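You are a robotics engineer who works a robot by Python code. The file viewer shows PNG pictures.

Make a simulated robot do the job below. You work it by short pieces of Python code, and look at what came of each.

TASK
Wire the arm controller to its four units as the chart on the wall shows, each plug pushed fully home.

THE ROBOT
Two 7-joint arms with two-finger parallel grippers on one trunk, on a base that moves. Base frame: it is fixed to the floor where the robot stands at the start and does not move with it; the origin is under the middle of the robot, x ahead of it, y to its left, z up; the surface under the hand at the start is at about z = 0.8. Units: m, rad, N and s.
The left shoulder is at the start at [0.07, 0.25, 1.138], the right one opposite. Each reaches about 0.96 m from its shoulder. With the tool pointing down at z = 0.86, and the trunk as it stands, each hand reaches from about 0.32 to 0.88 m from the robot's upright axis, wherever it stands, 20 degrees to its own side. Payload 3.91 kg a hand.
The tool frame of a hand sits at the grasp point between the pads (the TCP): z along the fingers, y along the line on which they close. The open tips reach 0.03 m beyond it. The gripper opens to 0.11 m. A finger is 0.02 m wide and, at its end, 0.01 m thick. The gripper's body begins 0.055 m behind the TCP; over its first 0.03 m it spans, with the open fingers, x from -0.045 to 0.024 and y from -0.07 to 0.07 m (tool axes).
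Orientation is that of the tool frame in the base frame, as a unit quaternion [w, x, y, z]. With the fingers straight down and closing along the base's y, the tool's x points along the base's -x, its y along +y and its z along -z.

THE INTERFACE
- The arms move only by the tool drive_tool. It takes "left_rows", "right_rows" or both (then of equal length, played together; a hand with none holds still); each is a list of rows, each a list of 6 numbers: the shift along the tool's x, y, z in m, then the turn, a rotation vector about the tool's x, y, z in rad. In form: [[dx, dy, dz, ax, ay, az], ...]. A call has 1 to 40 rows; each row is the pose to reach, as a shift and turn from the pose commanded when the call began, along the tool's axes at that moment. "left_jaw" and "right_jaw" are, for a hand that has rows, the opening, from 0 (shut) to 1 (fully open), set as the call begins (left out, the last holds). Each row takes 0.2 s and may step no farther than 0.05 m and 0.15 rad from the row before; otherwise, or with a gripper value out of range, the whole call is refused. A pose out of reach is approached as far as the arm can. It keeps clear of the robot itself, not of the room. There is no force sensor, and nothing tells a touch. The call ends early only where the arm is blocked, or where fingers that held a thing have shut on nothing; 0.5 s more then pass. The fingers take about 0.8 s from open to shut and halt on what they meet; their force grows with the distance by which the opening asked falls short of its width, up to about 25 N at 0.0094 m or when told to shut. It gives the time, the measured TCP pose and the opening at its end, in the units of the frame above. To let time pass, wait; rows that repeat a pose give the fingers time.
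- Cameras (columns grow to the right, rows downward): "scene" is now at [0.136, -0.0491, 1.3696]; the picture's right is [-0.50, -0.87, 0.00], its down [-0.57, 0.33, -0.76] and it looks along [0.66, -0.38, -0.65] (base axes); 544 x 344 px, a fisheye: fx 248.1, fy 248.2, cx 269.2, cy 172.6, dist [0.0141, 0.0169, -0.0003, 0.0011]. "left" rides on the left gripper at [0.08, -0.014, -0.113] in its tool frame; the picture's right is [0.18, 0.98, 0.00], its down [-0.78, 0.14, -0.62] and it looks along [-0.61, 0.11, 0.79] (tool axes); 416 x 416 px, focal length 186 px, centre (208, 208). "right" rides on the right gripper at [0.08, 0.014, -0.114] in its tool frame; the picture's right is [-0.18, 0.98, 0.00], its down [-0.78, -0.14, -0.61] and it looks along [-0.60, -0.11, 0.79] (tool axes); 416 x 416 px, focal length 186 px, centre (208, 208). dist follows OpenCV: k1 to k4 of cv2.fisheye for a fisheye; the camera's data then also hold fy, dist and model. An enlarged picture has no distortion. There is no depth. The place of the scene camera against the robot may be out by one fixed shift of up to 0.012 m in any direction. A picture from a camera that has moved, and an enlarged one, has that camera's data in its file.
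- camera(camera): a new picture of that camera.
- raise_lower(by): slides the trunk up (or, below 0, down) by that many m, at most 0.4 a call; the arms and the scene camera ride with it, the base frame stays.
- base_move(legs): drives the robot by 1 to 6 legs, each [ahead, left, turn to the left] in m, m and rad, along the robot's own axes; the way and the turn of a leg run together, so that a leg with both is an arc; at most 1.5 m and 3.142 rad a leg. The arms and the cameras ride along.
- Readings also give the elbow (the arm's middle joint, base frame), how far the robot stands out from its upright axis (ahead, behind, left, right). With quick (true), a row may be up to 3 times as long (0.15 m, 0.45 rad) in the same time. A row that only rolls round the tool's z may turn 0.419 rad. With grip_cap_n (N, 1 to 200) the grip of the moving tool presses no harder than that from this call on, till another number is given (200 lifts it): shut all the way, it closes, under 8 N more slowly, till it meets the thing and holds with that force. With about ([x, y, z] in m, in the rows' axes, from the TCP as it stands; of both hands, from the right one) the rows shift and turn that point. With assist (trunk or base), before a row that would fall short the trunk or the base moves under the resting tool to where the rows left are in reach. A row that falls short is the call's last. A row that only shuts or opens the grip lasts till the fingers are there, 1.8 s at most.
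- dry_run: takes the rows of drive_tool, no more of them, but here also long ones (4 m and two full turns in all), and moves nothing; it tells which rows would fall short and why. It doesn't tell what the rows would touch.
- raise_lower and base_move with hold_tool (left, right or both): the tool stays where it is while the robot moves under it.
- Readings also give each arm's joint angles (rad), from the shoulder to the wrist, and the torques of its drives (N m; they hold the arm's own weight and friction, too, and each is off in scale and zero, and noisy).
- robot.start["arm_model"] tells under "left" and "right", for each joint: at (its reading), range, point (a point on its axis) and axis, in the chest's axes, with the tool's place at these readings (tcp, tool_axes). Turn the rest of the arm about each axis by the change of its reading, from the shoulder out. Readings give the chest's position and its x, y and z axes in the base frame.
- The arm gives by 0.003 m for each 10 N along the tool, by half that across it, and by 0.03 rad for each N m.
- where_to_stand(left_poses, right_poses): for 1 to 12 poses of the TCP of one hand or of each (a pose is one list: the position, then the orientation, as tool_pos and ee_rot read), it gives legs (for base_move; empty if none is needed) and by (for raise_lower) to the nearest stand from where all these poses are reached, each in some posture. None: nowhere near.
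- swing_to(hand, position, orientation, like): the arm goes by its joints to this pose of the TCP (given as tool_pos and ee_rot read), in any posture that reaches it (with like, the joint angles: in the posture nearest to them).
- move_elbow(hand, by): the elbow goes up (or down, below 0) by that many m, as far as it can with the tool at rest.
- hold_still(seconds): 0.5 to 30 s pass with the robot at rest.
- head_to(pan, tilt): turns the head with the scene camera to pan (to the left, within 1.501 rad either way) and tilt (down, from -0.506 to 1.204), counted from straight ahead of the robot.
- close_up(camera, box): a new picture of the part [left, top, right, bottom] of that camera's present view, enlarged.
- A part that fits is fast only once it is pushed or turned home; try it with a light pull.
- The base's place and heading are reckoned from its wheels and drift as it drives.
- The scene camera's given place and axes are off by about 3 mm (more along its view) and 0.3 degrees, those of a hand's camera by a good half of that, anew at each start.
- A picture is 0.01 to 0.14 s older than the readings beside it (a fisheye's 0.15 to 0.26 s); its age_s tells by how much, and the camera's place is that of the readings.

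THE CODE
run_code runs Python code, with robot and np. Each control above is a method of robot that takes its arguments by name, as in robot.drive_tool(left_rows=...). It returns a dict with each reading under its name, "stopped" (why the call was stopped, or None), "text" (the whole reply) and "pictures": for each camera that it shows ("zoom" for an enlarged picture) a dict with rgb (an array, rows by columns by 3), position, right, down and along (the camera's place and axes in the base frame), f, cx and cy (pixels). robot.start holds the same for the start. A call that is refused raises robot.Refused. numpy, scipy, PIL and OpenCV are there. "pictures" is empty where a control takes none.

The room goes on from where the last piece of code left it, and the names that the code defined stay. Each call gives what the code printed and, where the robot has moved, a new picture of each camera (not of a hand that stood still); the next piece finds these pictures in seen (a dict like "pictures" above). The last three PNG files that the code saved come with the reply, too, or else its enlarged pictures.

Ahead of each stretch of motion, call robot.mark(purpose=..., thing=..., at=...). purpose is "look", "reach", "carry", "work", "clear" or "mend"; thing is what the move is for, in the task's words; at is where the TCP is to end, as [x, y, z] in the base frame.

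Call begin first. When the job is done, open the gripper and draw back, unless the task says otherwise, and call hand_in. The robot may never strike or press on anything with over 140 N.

Request:
begin()

```text
The code runs in /workdir/runs/start0.
t: 0.0
left_tool_pos: [0.5595, -0.0315, 1.1122]
left_ee_rot: [-0.001, 0.0, 1.0, 0.001]
left_gripper_width: 0.1099
left_joint angles: [1.716, 0.213, -1.326, 1.531, -1.436, 1.847, -1.787]
left_joint torques: [29.13, 0.87, 9.11, 0.32, 0.02, 0.0, -0.14]
left_elbow: [0.4571, 0.3132, 1.1992]
right_tool_pos: [0.4188, -0.448, 1.1571]
right_ee_rot: [0.0, 0.0, 1.0, -0.001]
right_gripper_width: 0.1101
right_joint angles: [2.128, 1.401, -1.578, 2.005, -1.237, 2.014, -2.463]
right_joint torques: [10.72, -9.1, 8.07, -1.22, -0.11, 0.1, -0.07]
right_elbow: [0.1423, -0.6394, 1.1844]
trunk travel left (down, up): [-0.573, 0.367]
robot x, y, heading: [0.0019, -0.0008, -0.002]
stands out: [0.606, 0.29, 0.386, 0.715]
chest position: [0.0048, -0.0022, 1.1381]
chest axes: [[1.0, 0.0, -0.0035], [0.0, 1.0, 0.0017], [0.0035, -0.0017, 1.0]]
head pan, tilt: [-0.522, 0.71]
at 0 s; pictures: scene, right, left
```

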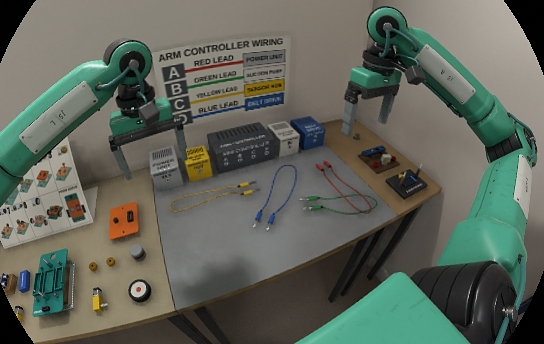

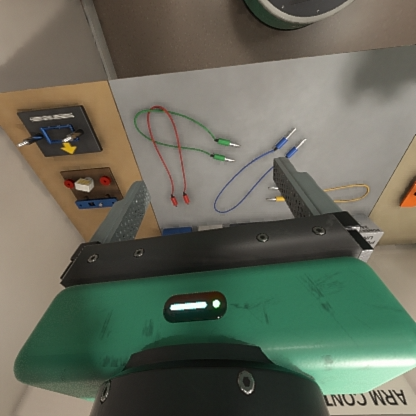

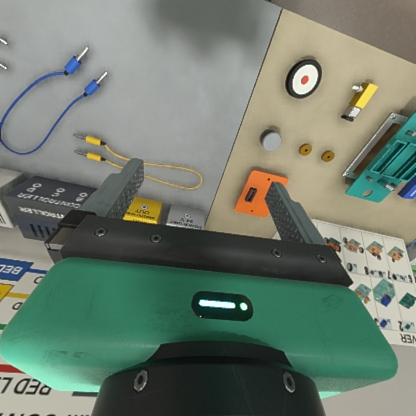

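```python
print(robot.start.keys())
print(robot.start['text'])
import json
print(robot.start['arm_model'])
r=robot.close_up(camera='scene', box=[145,25,305,135])
from PIL import Image
Image.fromarray(r['pictures']['zoom']['rgb']).save('a.png')
print(r['pictures']['zoom'].keys(), r['pictures']['zoom']['rgb'].shape)
r=robot.close_up(camera='scene', box=[140,105,340,205])
Image.fromarray(r['pictures']['zoom']['rgb']).save('b.png')
r=robot.close_up(camera='scene', box=[160,140,400,250])
Image.fromarray(r['pictures']['zoom']['rgb']).save('c.png')
```

```text
dict_keys(['stopped', 'text', 't', 'left_tool_pos', 'left_ee_rot', 'left_gripper_width', 'left_joint angles', 'left_joint torques', 'left_elbow', 'right_tool_pos', 'right_ee_rot', 'right_gripper_width', 'right_joint angles', 'right_joint torques', 'right_elbow', 'trunk travel left (down, up)', 'robot x, y, heading', 'stands out', 'chest position', 'chest axes', 'head pan, tilt', 'pictures', 'arm_model'])
t: 0.0
left_tool_pos: [0.5595, -0.0315, 1.1122]
left_ee_rot: [-0.001, 0.0, 1.0, 0.001]
left_gripper_width: 0.1099
left_joint angles: [1.716, 0.213, -1.326, 1.531, -1.436, 1.847, -1.787]
left_joint torques: [29.13, 0.87, 9.11, 0.32, 0.02, 0.0, -0.14]
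left_elbow: [0.4571, 0.3132, 1.1992]
right_tool_pos: [0.4188, -0.448, 1.1571]
right_ee_rot: [0.0, 0.0, 1.0, -0.001]
right_gripper_width: 0.1101
right_joint angles: [2.128, 1.401, -1.578, 2.005, -1.237, 2.014, -2.463]
right_joint torques: [10.72, -9.1, 8.07, -1.22, -0.11, 0.1, -0.07]
right_elbow: [0.1423, -0.6394, 1.1844]
trunk travel left (down, up): [-0.573, 0.367]
robot x, y, heading: [0.0019, -0.0008, -0.002]
stands out: [0.606, 0.29, 0.386, 0.715]
chest position: [0.0048, -0.0022, 1.1381]
chest axes: [[1.0, 0.0, -0.0035], [0.0, 1.0, 0.0017], [0.0035, -0.0017, 1.0]]
head pan, tilt: [-0.522, 0.71]
{'left': {'at': [1.71636, 0.21223, -1.32715, 1.53135, -1.43658, 1.84673, -1.78669], 'range': [[-1.15192, 2.96706], [-0.40143, 2.56563], [-2.56563, 2.56563], [0.03491, 2.51327], [-2.86234, 2.86234], [-2.00713, 2.00713], [-3.00197, 3.00197]], 'point': [[0.066, 0.1764, 0.0003], [0.066, 0.252, 0.0001], [0.1821, 0.2773, 0.0175], [0.4561, 0.3174, 0.0634], [0.4995, 0.2112, 0.0988], [0.5509, -0.0251, 0.1682], [0.5512, -0.0253, 0.1132]], 'axis': [[0.0, -1.0, 0.0017], [-0.1484, 0.0017, 0.9889], [-0.9667, -0.2109, -0.1447], [0.1943, -0.2374, -0.9518], [-0.2044, 0.9392, -0.276], [0.9768, 0.2142, 0.0054], [-0.006, 0.0025, 1.0]], 'slides': [False, False, False, False, False, False, False], 'tcp': [0.552, -0.0256, -0.0218], 'tool_axes': [[-1.0, 0.0, -0.006], [0.0, 1.0, -0.0025], [0.006, -0.0025, -1.0]]}, 'right': {'at': [2.12791, 1.4008, -1.57778, 2.00626, -1.23709, 2.01324, -2.46196], 'range': [[-1.15192, 2.96706], [-0.40143, 2.56563], [-2.56563, 2.56563], [0.03491, 2.51327], [-2.86234, 2.86234], [-2.00713, 2.00713], [-3.00197, 3.00197]], 'point': [[0.066, -0.1724, 0.0009], [0.066, -0.248, 0.001], [0.0832, -0.3663, 0.012], [0.1401, -0.6388, 0.048], [0.2326, -0.5878, 0.105], [0.4087, -0.4444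, 0.2134], [0.4091, -0.4446, 0.1584]], 'axis': [[0.0, -1.0, 0.0017], [0.5317, -0.0015, -0.8469], [0.1432, -0.9854, 0.0916], [-0.5258, 0.0027, 0.8506], [0.6998, 0.5698, 0.4308], [-0.6291, 0.7773, -0.0062], [0.0062, -0.003, -1.0]], 'slides': [False, False, False, False, False, False, False], 'tcp': [0.4099, -0.445, 0.0234], 'tool_axes': [[-1.0, -0.0007, -0.0062], [-0.0007, 1.0, -0.003], [0.0062, -0.003, -1.0]]}}
dict_keys(['position', 'right', 'down', 'along', 'f', 'cx', 'cy', 'age_s', 'rgb']) (544, 544, 3)
at 0 s; pictures: a.png, b.png, c.png
```

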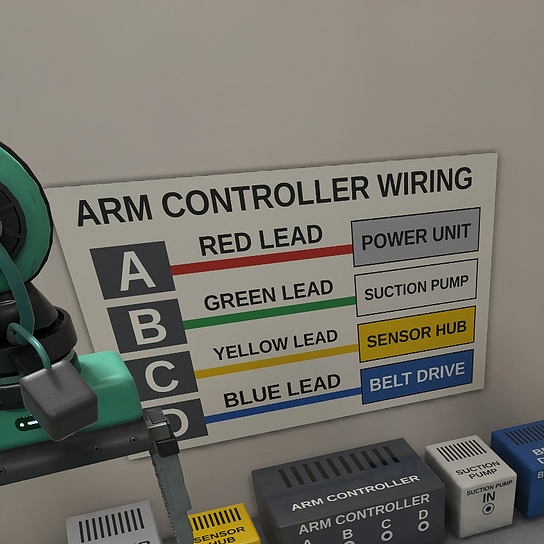

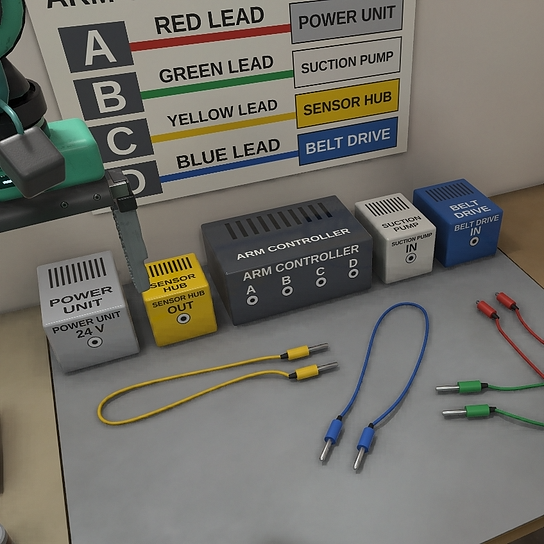

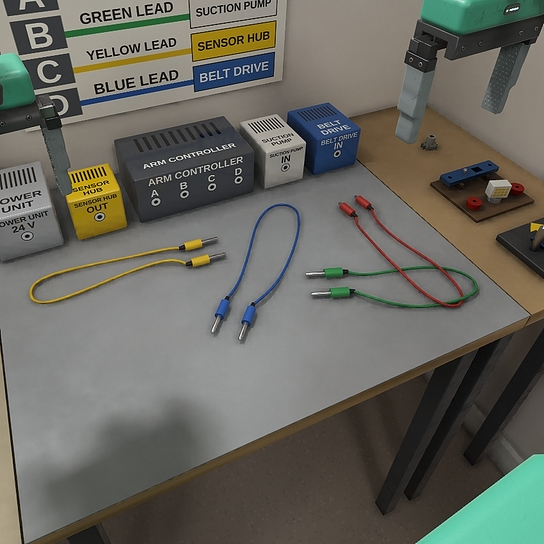

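```python
import cv2
from scipy.spatial.transform import Rotation as Rot
Z={}
def zoom(name,cam,box,save=True,scale=1):
    r=robot.close_up(camera=cam, box=[float(b) for b in box]); p=r['pictures']['zoom']; Z[name]=p
    if save:
        im=Image.fromarray(p['rgb'])
        if scale!=1: im=im.resize((int(im.width*scale),int(im.height*scale)),Image.LANCZOS)
        im.save(name+'.png')
    return p
def ray(p,u,v):
    if 'dist' in p and p.get('dist') is not None:
        K=np.array([[p['f'],0,p['cx']],[0,p.get('fy',p['f']),p['cy']],[0,0,1.]])
        x,y=cv2.fisheye.undistortPoints(np.array([[[u,v]]],float),K,np.array(p['dist'],float))[0,0]
    else:
        x=(u-p['cx'])/p['f'];y=(v-p['cy'])/p['f']
    d=x*np.array(p['right'])+y*np.array(p['down'])+np.array(p['along'])
    return np.array(p['position'],float),d/np.linalg.norm(d)
def onz(p,u,v,z):
    o,d=ray(p,u,v); return o+d*(z-o[2])/d[2]
def onx(p,u,v,x):
    o,d=ray(p,u,v); return o+d*(x-o[0])/d[0]
def proj(p,P):
    P=np.array(P,float)-np.array(p['position'])
    x,y,z=P@np.array(p['right']),P@np.array(p['down']),P@np.array(p['along'])
    if 'dist' in p and p.get('dist') is not None:
        K=np.array([[p['f'],0,p['cx']],[0,p.get('fy',p['f']),p['cy']],[0,0,1.]])
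        return cv2.fisheye.distortPoints(np.array([[[x/z,y/z]]]),K,np.array(p['dist'],float))[0,0]
    return np.array([p['cx']+p['f']*x/z,p['cy']+p['f']*y/z])
def tri(rays):
    A=np.zeros((3,3));b=np.zeros(3)
    for o,d in rays:
        M=np.eye(3)-np.outer(d,d);A+=M;b+=M@o
    P=np.linalg.solve(A,b)
    return P,[float(np.linalg.norm(np.cross(P-o,d))) for o,d in rays]
np.set_printoptions(precision=4,suppress=True)
S0=robot.start['pictures']
for k in S0: print(k,{a:b for a,b in S0[k].items() if a!='rgb'})
zoom('s1','scene',[145,135,215,205],scale=1.5)
zoom('s2','scene',[210,115,282,187],scale=1.5)
zoom('s3','scene',[265,105,335,175],scale=1.5)
```

```text
scene {'position': array([ 0.136 , -0.0491,  1.3696]), 'right': array([-0.498 , -0.8672,  0.0002]), 'down': array([-0.5676,  0.3258, -0.7561]), 'along': array([ 0.6556, -0.3766, -0.6545]), 'f': 248.1, 'cx': 269.2, 'cy': 172.6, 'fy': 248.2, 'dist': array([ 0.0141,  0.0169, -0.0003,  0.0011]), 'model': 'fisheye', 'age_s': 0.219}
right {'position': array([ 0.3376, -0.434 ,  1.2715]), 'right': array([ 0.1792,  0.9838, -0.0007]), 'down': array([ 0.7757, -0.1409,  0.6152]), 'along': array([ 0.6051, -0.1107, -0.7883]), 'f': 185.6, 'cx': 208.0, 'cy': 208.0, 'age_s': 0.048}
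left {'position': array([ 0.48  , -0.0444,  1.2245]), 'right': array([-0.1791,  0.9838,  0.0014]), 'down': array([0.7756, 0.1403, 0.6155]), 'along': array([ 0.6053,  0.1114, -0.7882]), 'f': 185.6, 'cx': 208.0, 'cy': 208.0, 'age_s': 0.026}
at 0 s; pictures: s1.png, s2.png, s3.png
```

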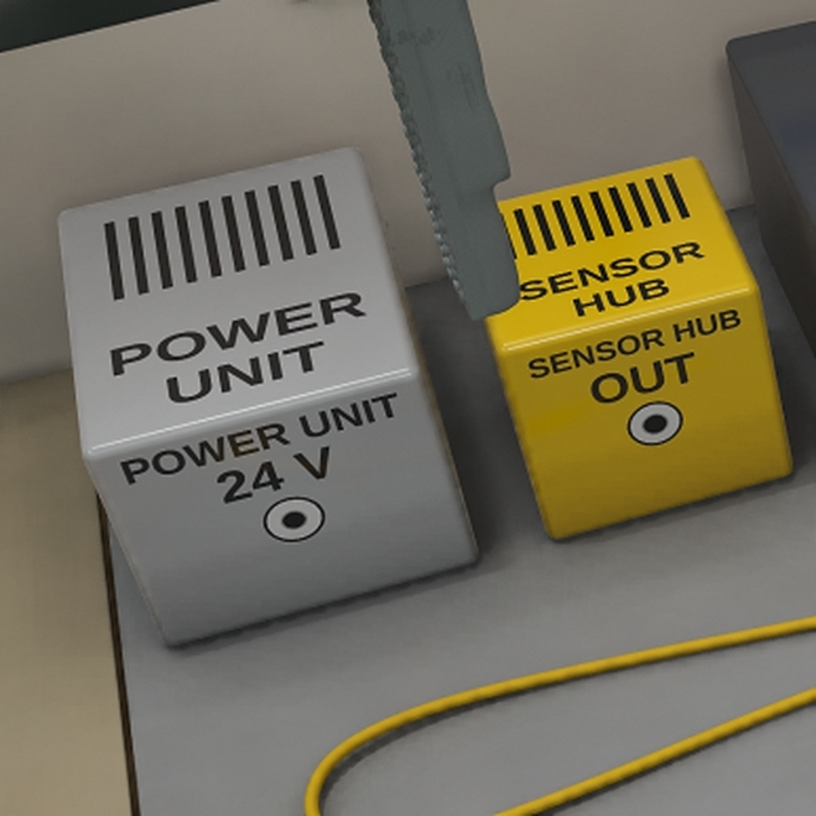

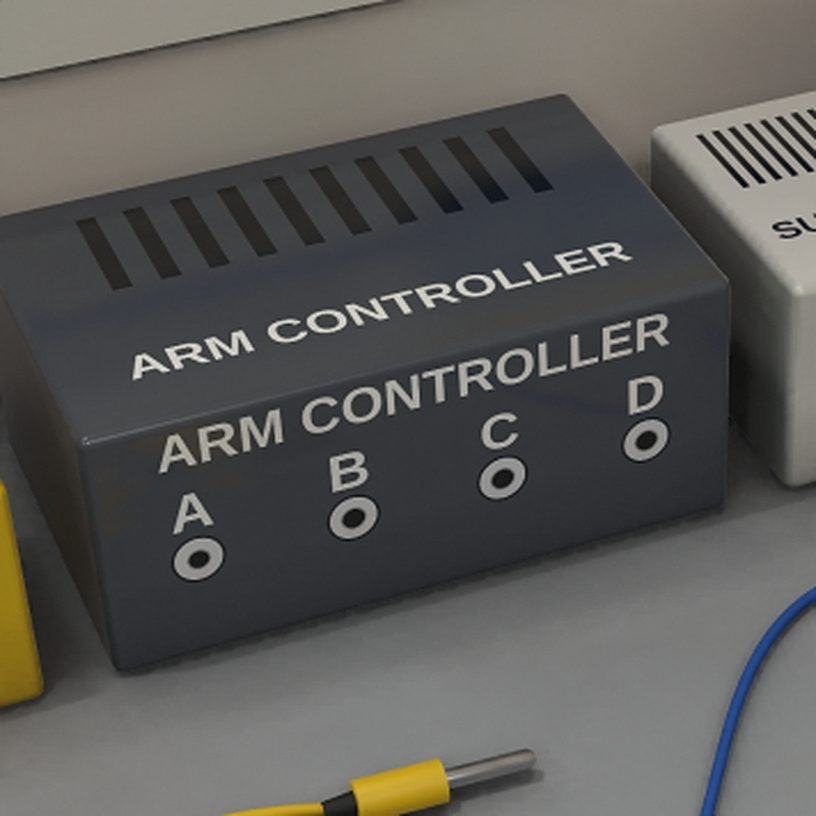

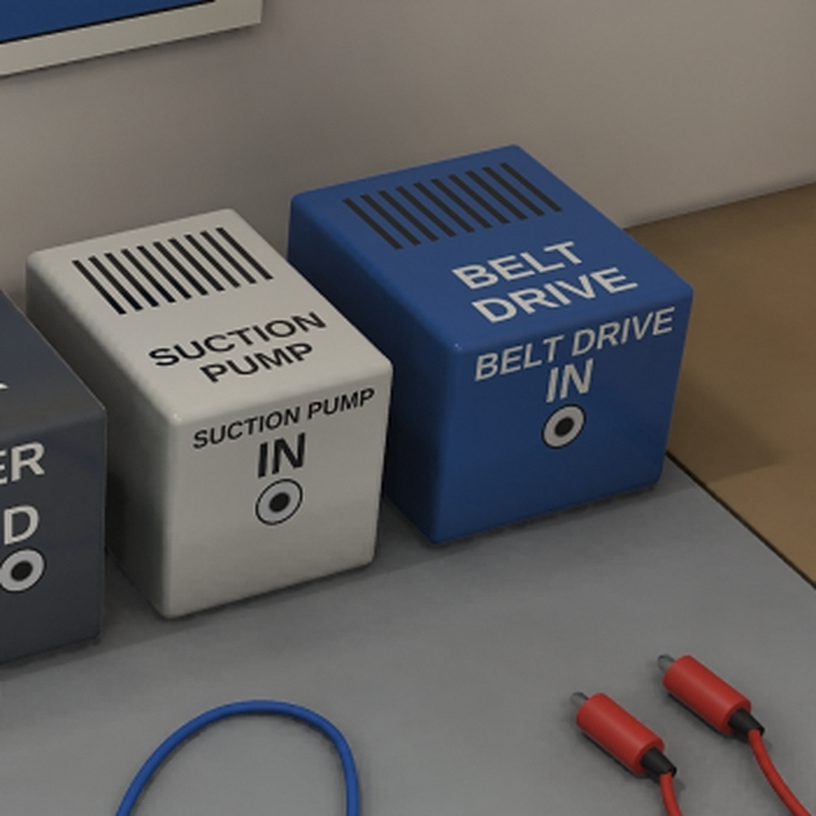

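```python
zoom('p1','scene',[225,170,285,235],scale=1.5)
zoom('p2','scene',[290,150,355,215],scale=1.5)
zoom('p3','scene',[330,175,390,235],scale=1.5)
```

```text
at 0 s; pictures: p1.png, p2.png, p3.png
```

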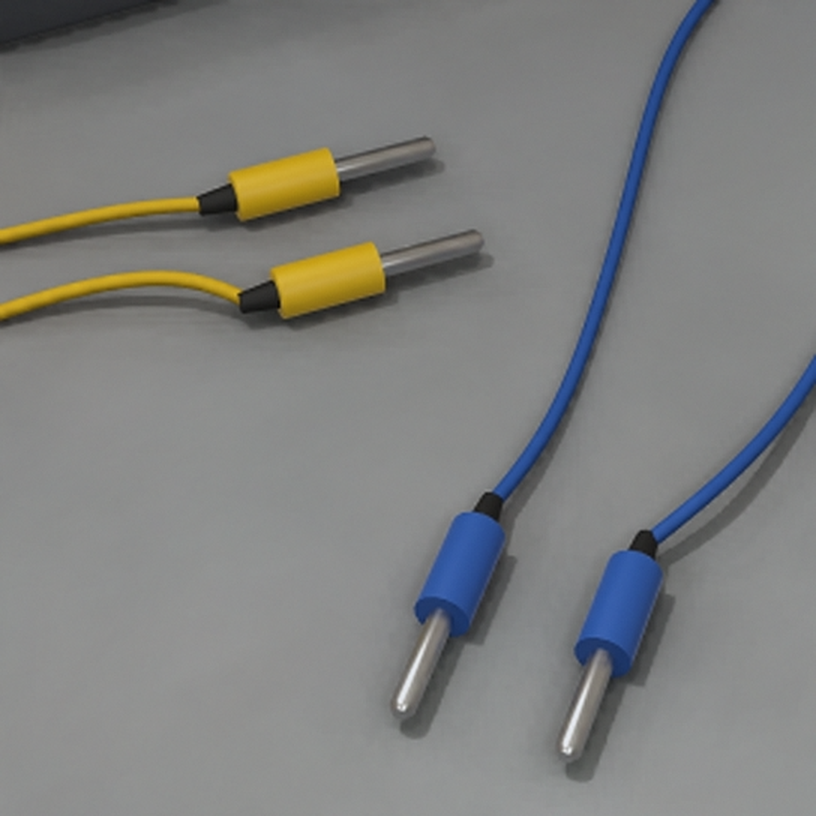

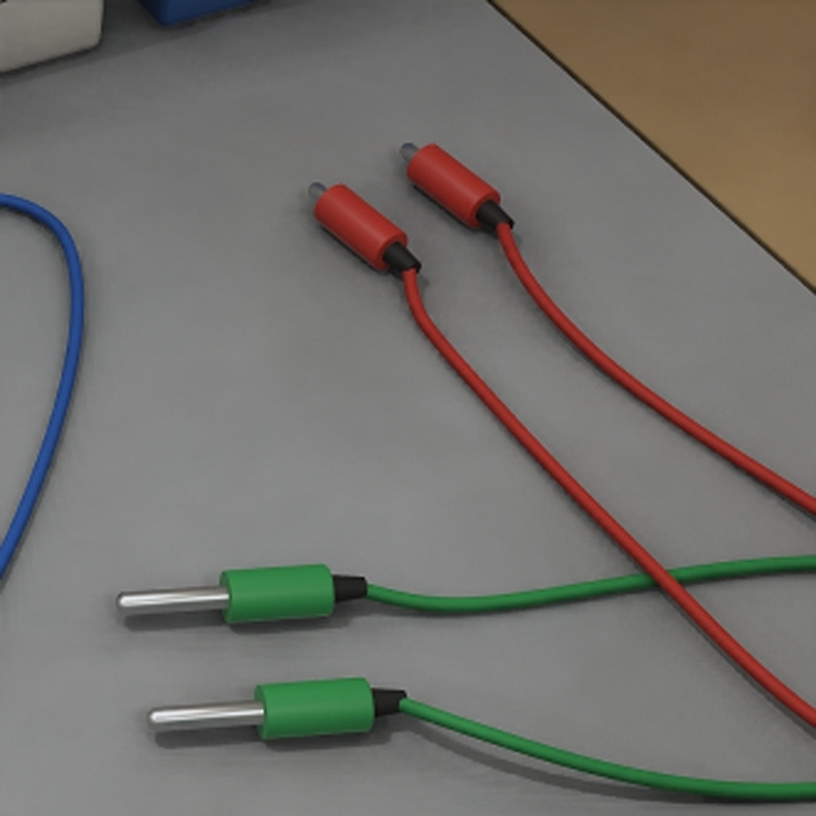

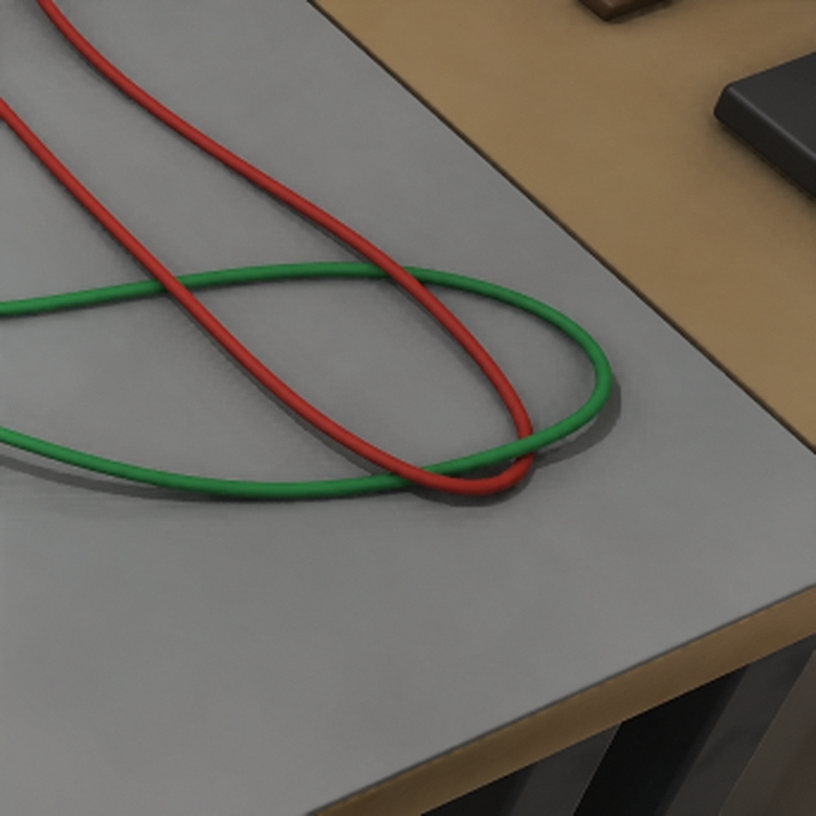

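```python
zoom('r1','right',[125,95,245,215],scale=2)
zoom('r2','right',[205,115,315,225],scale=2)
zoom('l1','left',[0,30,140,170],scale=2)
```

```text
at 0 s; pictures: r1.png, r2.png, l1.png
```

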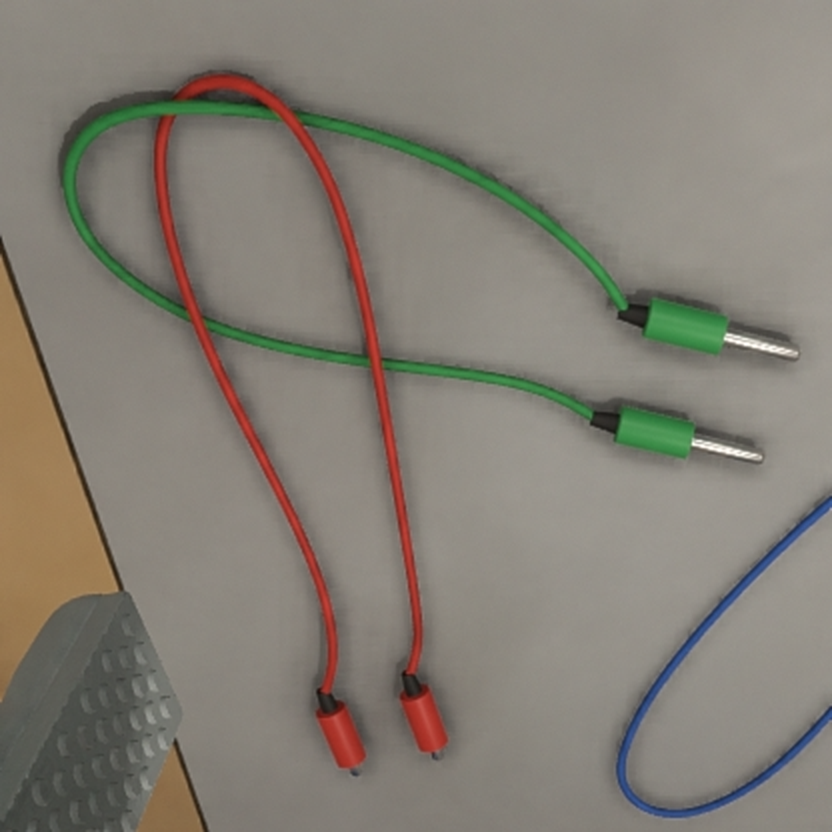

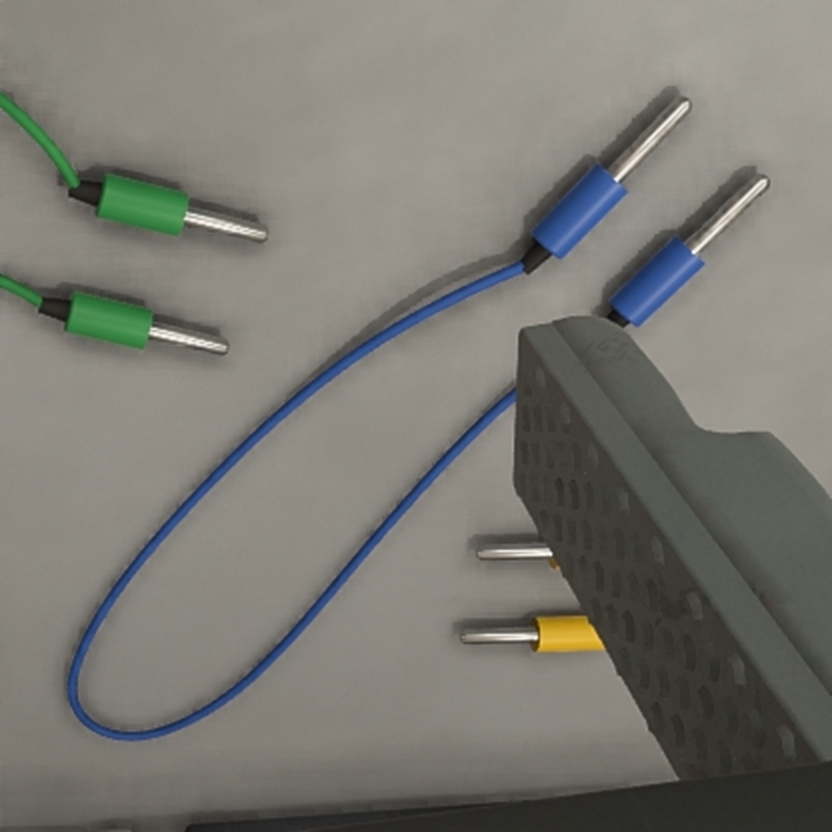

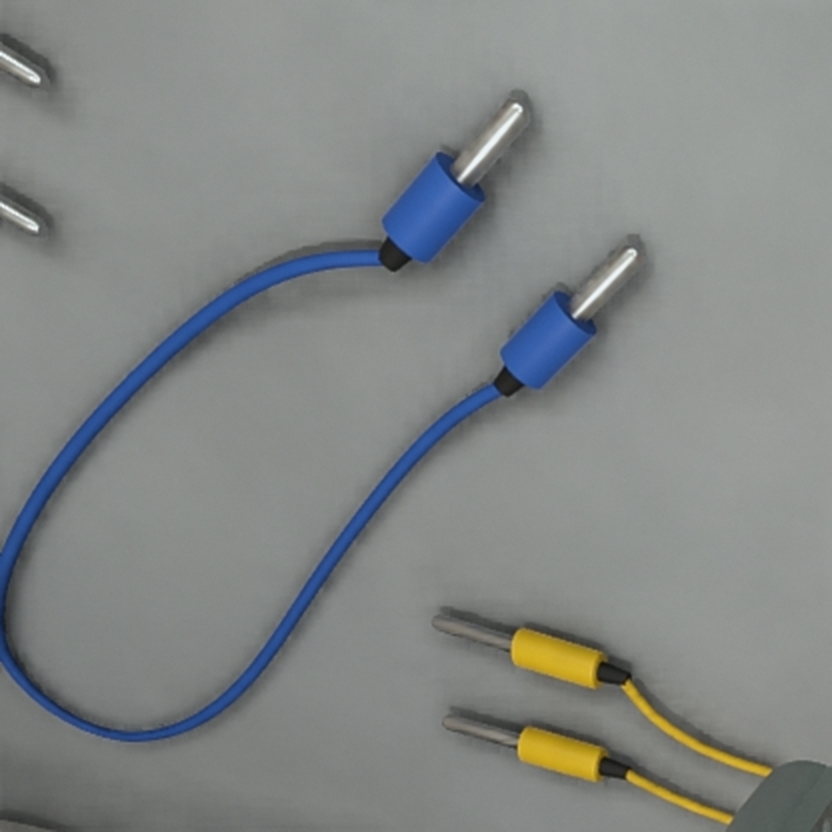

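```python
def R_(n,u,v,s): return ray(Z[n],(u+.5)/s-.5,(v+.5)/s-.5)
for n in ['p1','r2','l1']: print(n,Z[n]['cx'],Z[n]['cy'],Z[n]['f'],Z[n]['rgb'].shape)
def R_(n,u,v,s): return ray(Z[n],u/s,v/s)
pts={
'blueR_tip':[('p1',567,756,1.5),('r2',687,101,2),('l1',522,97,2)],
'blueL_tip':[('p1',401,713,1.5),('r2',766,178,2),('l1',637,244,2)],
'blueR_tail':[('p1',647,535,1.5),('r2',529,268,2),('l1',388,264,2)],
'yelN_tip':[('p1',484,238,1.5),('r2',477,553,2),('l1',433,620,2)],
'yelF_tip':[('p1',435,145,1.5),('r2',461,636,2),('l1',444,720,2)],
'grnN_tip':[('p2',149,718,1.5),('r2',268,236,2),('l1',43,80,2)],
'grnF_tip':[('p2',117,602,1.5),('r2',229,348,2),('l1',43,229,2)],
}
for k,v in pts.items():
    rs=[R_(*a) for a in v]
    print(k,tri(rs),'hands',tri(rs[1:]))
zoom('p4','scene',[310,155,335,180],scale=1.5)
zoom('r3','right',[160,180,200,220],scale=2)
zoom('r4','right',[130,95,180,145],scale=2)
```

```text
p1 391.0 21.2 2014.1 (544, 544, 3)
r2 11.3 351.7 702.1 (416, 416, 3)
l1 618.1 528.9 551.6 (416, 416, 3)
blueR_tip (array([ 0.4946, -0.2495,  0.8014]), [0.0028161261771915583, 0.0024552515737514963, 0.0014809555633761042]) hands (array([ 0.4952, -0.2498,  0.8049]), [0.0007296984357006218, 0.0007296984357004981])
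blueL_tip (array([ 0.5239, -0.222 ,  0.8017]), [0.003083028123185671, 0.0025832071203757924, 0.0013890226521082842]) hands (array([ 0.5245, -0.2221,  0.8054]), [0.0005450082393548861, 0.0005450082393549536])
blueR_tail (array([ 0.5416, -0.2977,  0.8019]), [0.003866606338265289, 0.002193458585420782, 0.0027716045451884933]) hands (array([ 0.5422, -0.2974,  0.8061]), [0.0006200132049168612, 0.0006200132049168489])
yelN_tip (array([ 0.6536, -0.3129,  0.8005]), [0.005082000500462786, 0.003322184489242085, 0.002522984903901529]) hands (array([ 0.6538, -0.3124,  0.8053]), [0.00022541116217110412, 0.0002254111621710256])
yelF_tip (array([ 0.6931, -0.3187,  0.8003]), [0.0053162113252240555, 0.0033077476479759743, 0.0026774536926870976]) hands (array([ 0.6931, -0.3181,  0.8051]), [0.00012771988335673364, 0.00012771988335702765])
grnN_tip (array([ 0.5148, -0.3832,  0.7999]), [0.004010666785731226, 0.0022517164787956255, 0.002873722519145806]) hands (array([ 0.5152, -0.3831,  0.8046]), [0.00015290707935405502, 0.00015290707935423117])
grnF_tip (array([ 0.5526, -0.3998,  0.7995]), [0.004263135739643101, 0.0024030030555331023, 0.002904163118783465]) hands (array([ 0.5527, -0.3995,  0.8043]), [0.0001550680400589962, 0.0001550680400590191])
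at 0 s; pictures: p4.png, r3.png, r4.png
```

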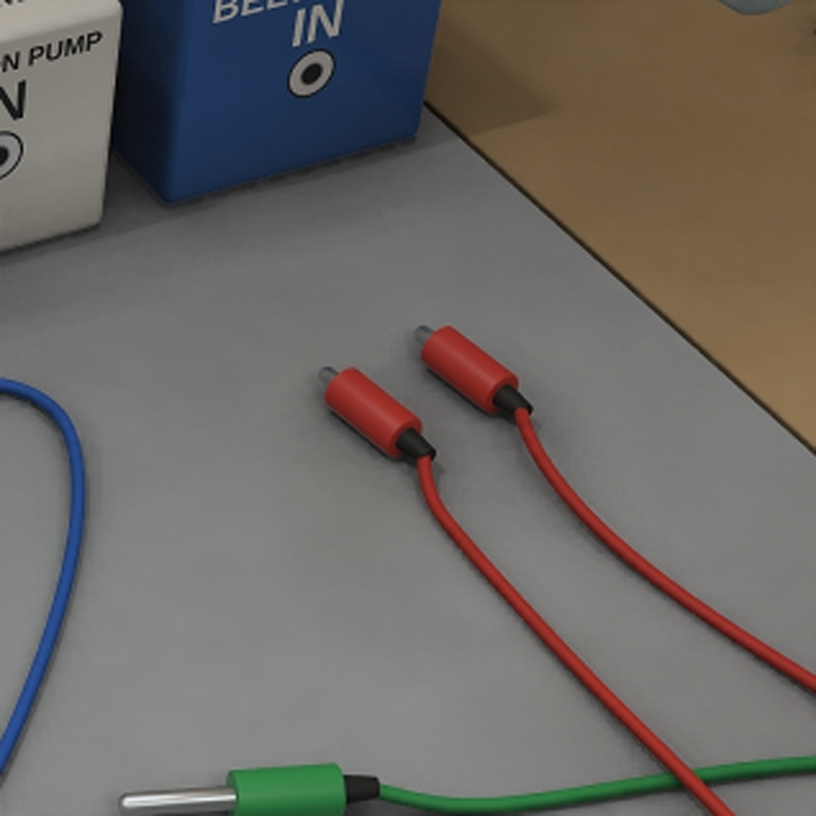

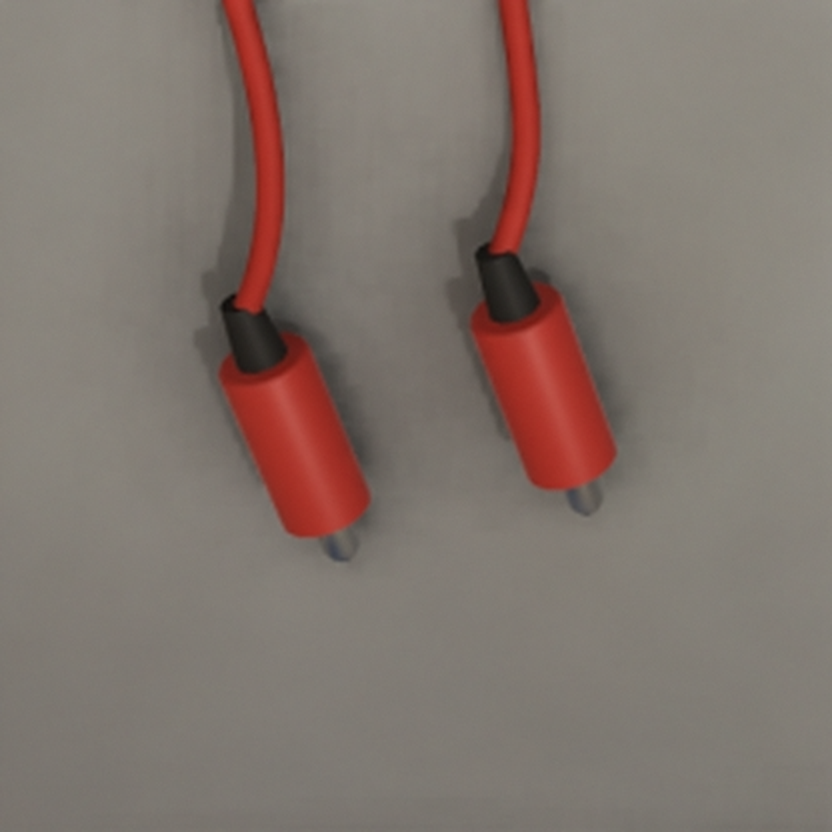

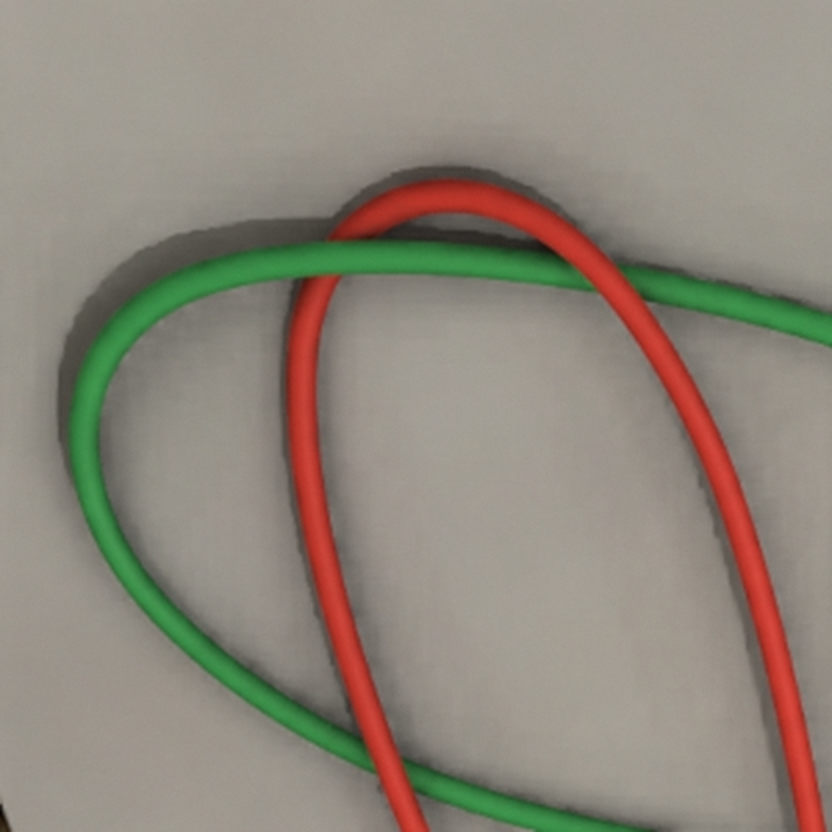

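```python
from scipy.optimize import least_squares
HP={k:tri([R_(*a) for a in v[1:]])[0] for k,v in pts.items()}
def res(x):
    out=[]
    for k,v in pts.items():
        o,d=R_(*v[0]); d=Rot.from_rotvec(x[3:]).apply(d)
        out+=list(np.cross(HP[k]-o-x[:3],d)/0.001)
    return np.r_[out,x[:3]/0.007,x[3:]/0.004]
sol=least_squares(res,np.zeros(6)); SC=sol.x; print(SC,np.abs(sol.fun).max())
def SR(n,u,v,s=1.5):
    o,d=R_(n,u,v,s); return o+SC[:3],Rot.from_rotvec(SC[3:]).apply(d)
def hz(r,z): o,d=r; return o+d*(z-o[2])/d[2]
def hx(r,x): o,d=r; return o+d*(x-o[0])/d[0]
zt=0.798
for k,a in {'pwL':('s1',168,645),'pwR':('s1',478,562),'shL':('s1',553,541),'shR':('s1',792,473),'acL':('s2',118,672),'acR':('s2',724,508),'spL':('s3',167,619),'spR':('s3',373,561),'bdL':('s3',435,545),'bdR':('s3',660,484)}.items():
    print(k,hz(SR(*a),zt))
for k,a in {'redL_tip':('p2',311,186),'redL_tail':('p2',414,268),'redR_tip':('p2',403,146),'redR_tail':('p2',508,224),
 'grnF_tip':('p2',117,602),'grnF_f':('p2',226,596),'grnF_b':('p2',333,590),'grnF_tail':('p2',367,587),'grnN_tip':('p2',149,718),'grnN_tail':('p2',406,700),
 'yF_tip':('p1',435,145),'yF_f':('p1',336,172),'yF_b':('p1',235,197),'yF_tail':('p1',199,206),'yN_tip':('p1',484,238),'yN_tail':('p1',240,302),
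 'bL_tip':('p1',401,715),'bL_f':('p1',441,617),'bL_tail':('p1',492,497),'bR_tip':('p1',567,758),'bR_tail':('p1',647,535)}.items():
    print(k,hz(SR(*a),0.805))
```

```text
[-0.0024  0.0016  0.0107 -0.0016 -0.0023  0.0023] 1.5249656278630763
pwL [0.8247 0.0082 0.798 ]
pwR [ 0.8139 -0.0896  0.798 ]
shL [ 0.8116 -0.1144  0.798 ]
shR [ 0.8047 -0.197   0.798 ]
acL [ 0.8029 -0.2221  0.798 ]
acR [ 0.7803 -0.4379  0.798 ]
spL [ 0.7786 -0.464   0.798 ]
spR [ 0.7712 -0.546   0.798 ]
bdL [ 0.7682 -0.571   0.798 ]
bdR [ 0.7583 -0.6663  0.798 ]
redL_tip [ 0.6682 -0.5545  0.805 ]
redL_tail [ 0.6211 -0.557   0.805 ]
redR_tip [ 0.6699 -0.5926  0.805 ]
redR_tail [ 0.6231 -0.5957  0.805 ]
grnF_tip [ 0.5523 -0.3988  0.805 ]
grnF_f [ 0.5396 -0.4255  0.805 ]
grnF_b [ 0.5272 -0.4519  0.805 ]
grnF_tail [ 0.5235 -0.4605  0.805 ]
grnN_tip [ 0.5149 -0.3825  0.805 ]
grnN_tail [ 0.4869 -0.4439  0.805 ]
yF_tip [ 0.6927 -0.3183  0.805 ]
yF_f [ 0.6965 -0.2894  0.805 ]
yF_b [ 0.7013 -0.2609  0.805 ]
yF_tail [ 0.7029 -0.2509  0.805 ]
yN_tip [ 0.6533 -0.3127  0.805 ]
yN_tail [ 0.6641 -0.2453  0.805 ]
bL_tip [ 0.5249 -0.2219  0.805 ]
bL_f [ 0.5454 -0.2431  0.805 ]
bL_tail [ 0.5721 -0.2713  0.805 ]
bR_tip [ 0.4955 -0.2493  0.805 ]
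bR_tail [ 0.5427 -0.2985  0.805 ]
at 0 s; pictures: none, as the robot has not moved
```

```python
zoom('l2','left',[120,165,220,245],scale=2)
zoom('l3','left',[5,160,100,235],scale=2)
zoom('f1','scene',[335,85,400,145],scale=1.5)
```

```text
at 0 s; pictures: l2.png, l3.png, f1.png
```

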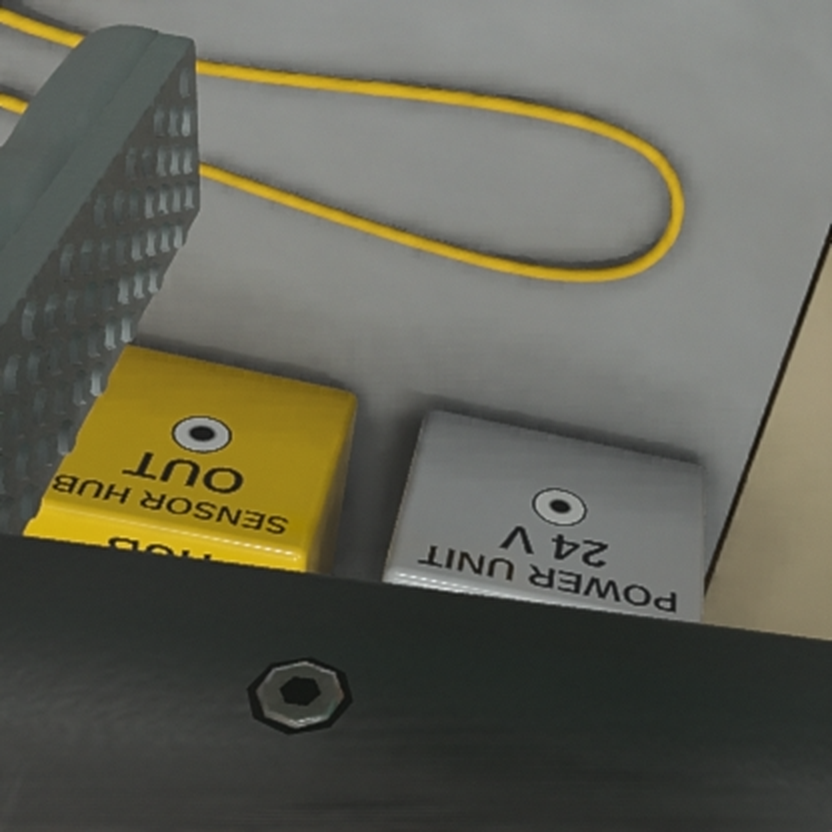

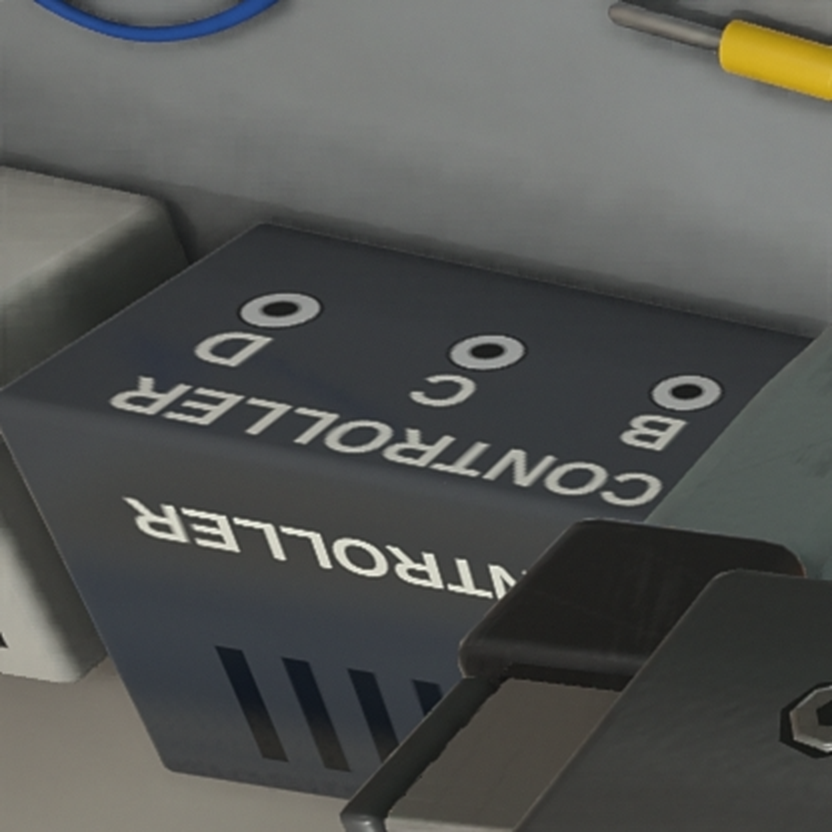

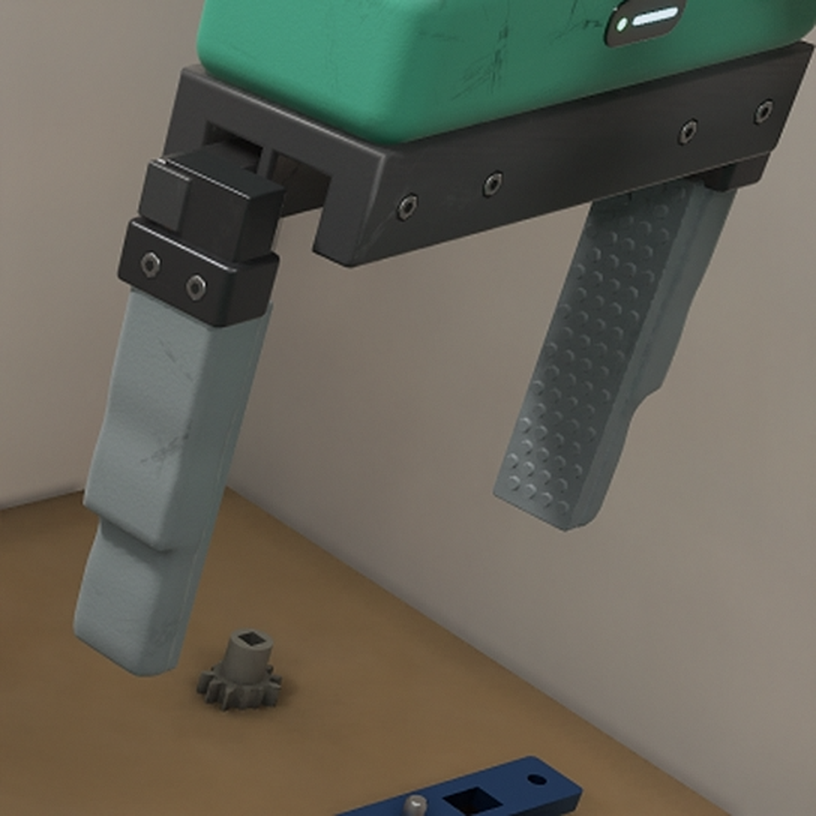

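```python
sockpx={'P':('s1',294.5,519.5),'S':('s1',655,423.5),'A':('s2',198.5,558.5),'B':('s2',353,518),'C':('s2',502.5,478.5),'D':('s2',646,440),'U':('s3',279,501.5),'E':('s3',564,426.5)}
lpx={'P':('l2',559.5,506.5,2),'S':('l2',202,434,2),'B':('l3',686.5,392.5,2),'C':('l3',487,352,2),'D':('l3',280,310,2)}
yaw0=np.radians(-5.6); N=np.array([np.cos(yaw0),np.sin(yaw0),0]); P0=np.array([0.7916,-0.33,0.798])
def hp(r,P0,N): o,d=r; return o+d*((P0-o)@N)/(d@N)
SK={}
for k in sockpx:
    SK[k]=hp(SR(*sockpx[k]),P0,N)
    print(k,SK[k], (hp(R_(*lpx[k]),P0,N),tri([SR(*sockpx[k]),R_(*lpx[k])])) if k in lpx else '')
print('tops',hp(SR('s1',87,453),P0,N),hp(SR('s2',86,440),P0,N),hp(SR('s3',177,417),P0,N),hp(SR('s3',456,348),P0,N))
print('left bottoms',[hz(R_(*a),0.798) for a in [('l2',700,464,2),('l2',428,410,2),('l2',356,392,2),('l3',266,224,2)]])
AM=robot.start['arm_model']
def fk(q,hand='right',st=robot.start,pts=False):
    m=AM[hand]; R=np.eye(3); t=np.zeros(3); P=[]
    for i in range(7):
        p=np.array(m['point'][i]); a=np.array(m['axis'][i]); a=a/np.linalg.norm(a)
        P.append(R@p+t)
        Ri=Rot.from_rotvec(a*(q[i]-m['at'][i])).as_matrix()
        t=t+R@(p-Ri@p); R=R@Ri
    C=np.array(st['chest axes']).T; c=np.array(st['chest position'])
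    pos=C@(R@np.array(m['tcp'])+t)+c; RR=C@R@np.array(m['tool_axes']).T
    if pts: return pos,RR,[C@p+c for p in P]
    return pos,RR
RD=np.diag([-1.,1,-1])
def ori(yaw,tilt=10):
    return Rot.from_euler('z',yaw,degrees=True).as_matrix()@Rot.from_euler('y',-tilt,degrees=True).as_matrix()@RD
print(ori(0,10))
def ik(p,R,q0,hand='right',w=0.02,st=robot.start):
    rg=np.array(AM[hand]['range'])
    def f(q):
        pp,RR=fk(q,hand,st); return np.r_[(pp-p)*10,Rot.from_matrix(RR@R.T).as_rotvec()*3,w*(q-q0)]
    s=least_squares(f,np.clip(q0,rg[:,0]+1e-3,rg[:,1]-1e-3),bounds=(rg[:,0],rg[:,1])); return s.x,np.linalg.norm(s.fun[:3])/10
q0=np.array(robot.start['right_joint angles']); print(fk(q0))
qf=q0.copy(); qf[4]+=np.pi; qf[5]*=-1; qf[6]+=np.pi
for name,qq in [('cur',q0),('flip',qf)]:
    print(name)
    for k in SK:
        R=ori(-5.6); p=SK[k]-N*0.017-R[:,2]*0.024
        q,e=ik(p,R,qq); print(k,q.round(2),round(e,4),fk(q,pts=True)[2][3])
    for k,(p,y) in {'yel':([0.70,-0.275],-99),'grn':([0.5,-0.42],65),'red':([0.645,-0.59],3),'blu':([0.555,-0.255],134)}.items():
        R=ori(y); p=np.r_[p,0.805]-R[:,2]*0.024
        q1=qq.copy(); q1[6]-=np.radians(y)
        q,e=ik(p,R,q1); print(k,q.round(2),round(e,4),fk(q,pts=True)[2][3])
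```

```text
P [ 0.82   -0.0408  0.8349] (array([ 0.82  , -0.0406,  0.8308]), (array([ 0.8088, -0.0408,  0.8437]), [8.850554571594174e-05, 8.850554571595204e-05]))
S [ 0.8086 -0.1561  0.8351] (array([ 0.8086, -0.1568,  0.8324]), (array([ 0.8022, -0.1549,  0.8402]), [0.00027052222139001774, 0.0002705222213900344]))
A [ 0.7991 -0.2532  0.8356] 
B [ 0.794  -0.305   0.8355] (array([ 0.7939, -0.3061,  0.8345]), (array([ 0.7913, -0.304 ,  0.8377]), [1.2509713240715829e-05, 1.2509713240397172e-05]))
C [ 0.7889 -0.3571  0.8354] (array([ 0.7889, -0.3579,  0.8352]), (array([ 0.7874, -0.3564,  0.8368]), [0.00013538899004717503, 0.0001353889900469422]))
D [ 0.7839 -0.4088  0.8357] (array([ 0.7838, -0.4094,  0.8359]), (array([ 0.783 , -0.4084,  0.8367]), [0.00023333953512931165, 0.00023333953512944344]))
U [ 0.7744 -0.5054  0.8358] 
E [ 0.7632 -0.6196  0.8357] 
tops [0.8246 0.0071 0.8804] [ 0.8019 -0.2245  0.8911] [ 0.7784 -0.4649  0.881 ] [ 0.768  -0.5703  0.8807]
left bottoms [array([0.8197, 0.0065, 0.798 ]), array([ 0.8129, -0.0898,  0.798 ]), array([ 0.8095, -0.1144,  0.798 ]), array([ 0.7826, -0.438 ,  0.798 ])]
[[-0.9848  0.      0.1736]
 [ 0.      1.      0.    ]
 [-0.1736  0.     -0.9848]]
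(array([ 0.4148, -0.4477,  1.1594]), array([[-1.    , -0.0005,  0.0019],
       [-0.0005,  1.    , -0.001 ],
       [-0.0019, -0.001 , -1.    ]]))
cur
P [ 1.51  0.05 -1.76  0.73 -1.6   1.27 -2.33] 0.0001 [ 0.4702 -0.2496  1.109 ]
S [ 1.52  0.32 -1.74  0.99 -1.63  1.26 -2.35] 0.0 [ 0.4556 -0.3587  1.1138]
A [ 1.52  0.51 -1.74  1.08 -1.63  1.24 -2.44] 0.0 [ 0.429  -0.428   1.1164]
B [ 1.52  0.59 -1.74  1.1  -1.62  1.23 -2.51] 0.0 [ 0.4126 -0.4578  1.1174]
C [ 1.52  0.67 -1.74  1.1  -1.61  1.22 -2.59] 0.0 [ 0.3961 -0.483   1.1181]
D [ 1.52  0.73 -1.74  1.07 -1.58  1.21 -2.69] 0.0 [ 0.3805 -0.5034  1.1185]
U [ 1.51  0.82 -1.74  0.96 -1.53  1.2  -2.9 ] 0.0 [ 0.3578 -0.5287  1.1171]
E [ 1.47  0.92 -1.67  0.89 -1.57  1.19 -3.  ] 0.0202 [ 0.3279 -0.5561  1.1107]
yel [ 1.51  0.57 -1.8   1.26 -1.65  1.43 -0.7 ] 0.0 [ 0.4173 -0.4495  1.1132]
grn [ 2.01  1.11 -2.57  2.11 -1.98  0.84 -3.  ] 0.0594 [ 0.2465 -0.6043  1.2027]
red [ 1.5   1.16 -1.8   1.3  -1.57  1.1  -3.  ] 0.0084 [ 0.2484 -0.6088  1.1215]
blu [ 1.89  0.54 -2.57  2.14 -2.53  0.59 -3.  ] 0.1248 [ 0.4067 -0.4473  1.2318]
flip
P [ 1.51  0.05 -1.76  0.73  1.55 -1.27  0.81] 0.0001 [ 0.4702 -0.2495  1.109 ]
S [ 1.52  0.32 -1.74  0.99  1.51 -1.26  0.79] 0.0 [ 0.4556 -0.3586  1.1138]
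A [ 1.52  0.51 -1.74  1.08  1.51 -1.24  0.7 ] 0.0 [ 0.4291 -0.4279  1.1164]
B [ 1.52  0.59 -1.74  1.1   1.52 -1.23  0.63] 0.0 [ 0.4127 -0.4578  1.1174]
C [ 1.52  0.67 -1.74  1.1   1.54 -1.22  0.55] 0.0 [ 0.3961 -0.483   1.1181]
D [ 1.52  0.73 -1.74  1.07  1.56 -1.21  0.45] 0.0 [ 0.3805 -0.5034  1.1185]
U [ 1.51  0.82 -1.74  0.96  1.62 -1.2   0.24] 0.0 [ 0.3579 -0.5287  1.1171]
E [ 1.48  0.83 -1.71  0.67  1.71 -1.22 -0.08] 0.0001 [ 0.3533 -0.5326  1.1089]
yel [ 1.51  0.57 -1.8   1.26  1.49 -1.43  2.44] 0.0 [ 0.4173 -0.4495  1.1132]
grn [ 1.57  1.34 -1.9   1.91  1.55 -1.11 -0.58] 0.0 [ 0.1825 -0.6348  1.1316]
red [ 1.5   1.15 -1.8   1.25  1.63 -1.11  0.05] 0.0 [ 0.2528 -0.6065  1.1206]
blu [ 1.47  0.88 -1.76  1.75  1.64 -1.31 -1.5 ] 0.0 [ 0.3388 -0.5464  1.1089]
at 0 s; pictures: none, as the robot has not moved
```

```python
def quat(R):
    x,y,z,w=Rot.from_matrix(R).as_quat(); return [float(w),float(x),float(y),float(z)]
def RM(q): return Rot.from_quat([q[1],q[2],q[3],q[0]]).as_matrix()
TILT=10
c=np.array([0.6989,-0.2752,0.805]); yawp=np.degrees(np.arctan2(-0.3183+0.2509,0.6927-0.7029)); print(yawp)
Rg=ori(yawp); pg=c-Rg[:,2]*0.0255
ppre=pg-Rg[:,2]*0.075
q1=qf.copy(); q1[6]=2.4
qpre,e=ik(ppre,Rg,q1); print(ppre,qpre,e)
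for s in np.linspace(0,1,11):
    p,R,P=fk(q0+(qpre-q0)*s,pts=True); print(round(s,1),p,R[:,2].round(2),'cam',p+R@[0.08,0.014,-0.114], np.linalg.norm(np.cross(p-ppre,(fk(q0)[0]-ppre)/np.linalg.norm(fk(q0)[0]-ppre))).round(3))
```

```text
-98.60557508660384
[ 0.7015 -0.2579  0.904 ] [ 1.6151  0.5714 -1.7755  1.298   1.5435 -1.5408  2.4476] 2.22483081093957e-05
0.0 [ 0.4148 -0.4477  1.1594] [ 0. -0. -1.] cam [ 0.3346 -0.4336  1.2732] 0.0
0.1 [ 0.4583 -0.357   1.1661] [ 0.02  0.41 -0.91] cam [ 0.3885 -0.362   1.2874] 0.077
0.2 [ 0.5006 -0.2772  1.2001] [ 0.04  0.75 -0.66] cam [ 0.4616 -0.3135  1.3295] 0.162
0.3 [ 0.5563 -0.2244  1.2465] [ 0.14  0.94 -0.32] cam [ 0.5563 -0.308   1.3588] 0.24
0.4 [ 0.6304 -0.2046  1.2814] [ 0.34  0.94 -0.02] cam [ 0.65   -0.3321  1.3357] 0.297
0.5 [ 0.7142 -0.2129  1.2817] [0.61 0.78 0.12] cam [ 0.7087 -0.3509  1.2589] 0.326
0.6 [ 0.7883 -0.2369  1.2365] [0.85 0.53 0.04] cam [ 0.7191 -0.3367  1.1668] 0.318
0.7 [ 0.8306 -0.2619  1.1521] [ 0.93  0.26 -0.24] cam [ 0.703  -0.2891  1.1011] 0.272
0.8 [ 0.827  -0.2761  1.0502] [ 0.8   0.04 -0.6 ] cam [ 0.696  -0.2305  1.0689] 0.193
0.9 [ 0.7786 -0.2741  0.9595] [ 0.45 -0.1  -0.89] cam [ 0.7115 -0.185   1.0441] 0.096
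1.0 [ 0.7015 -0.258   0.904 ] [-0.03 -0.17 -0.98] cam [ 0.7301 -0.1626  1.0024] 0.0
at 0 s; pictures: none, as the robot has not moved
```

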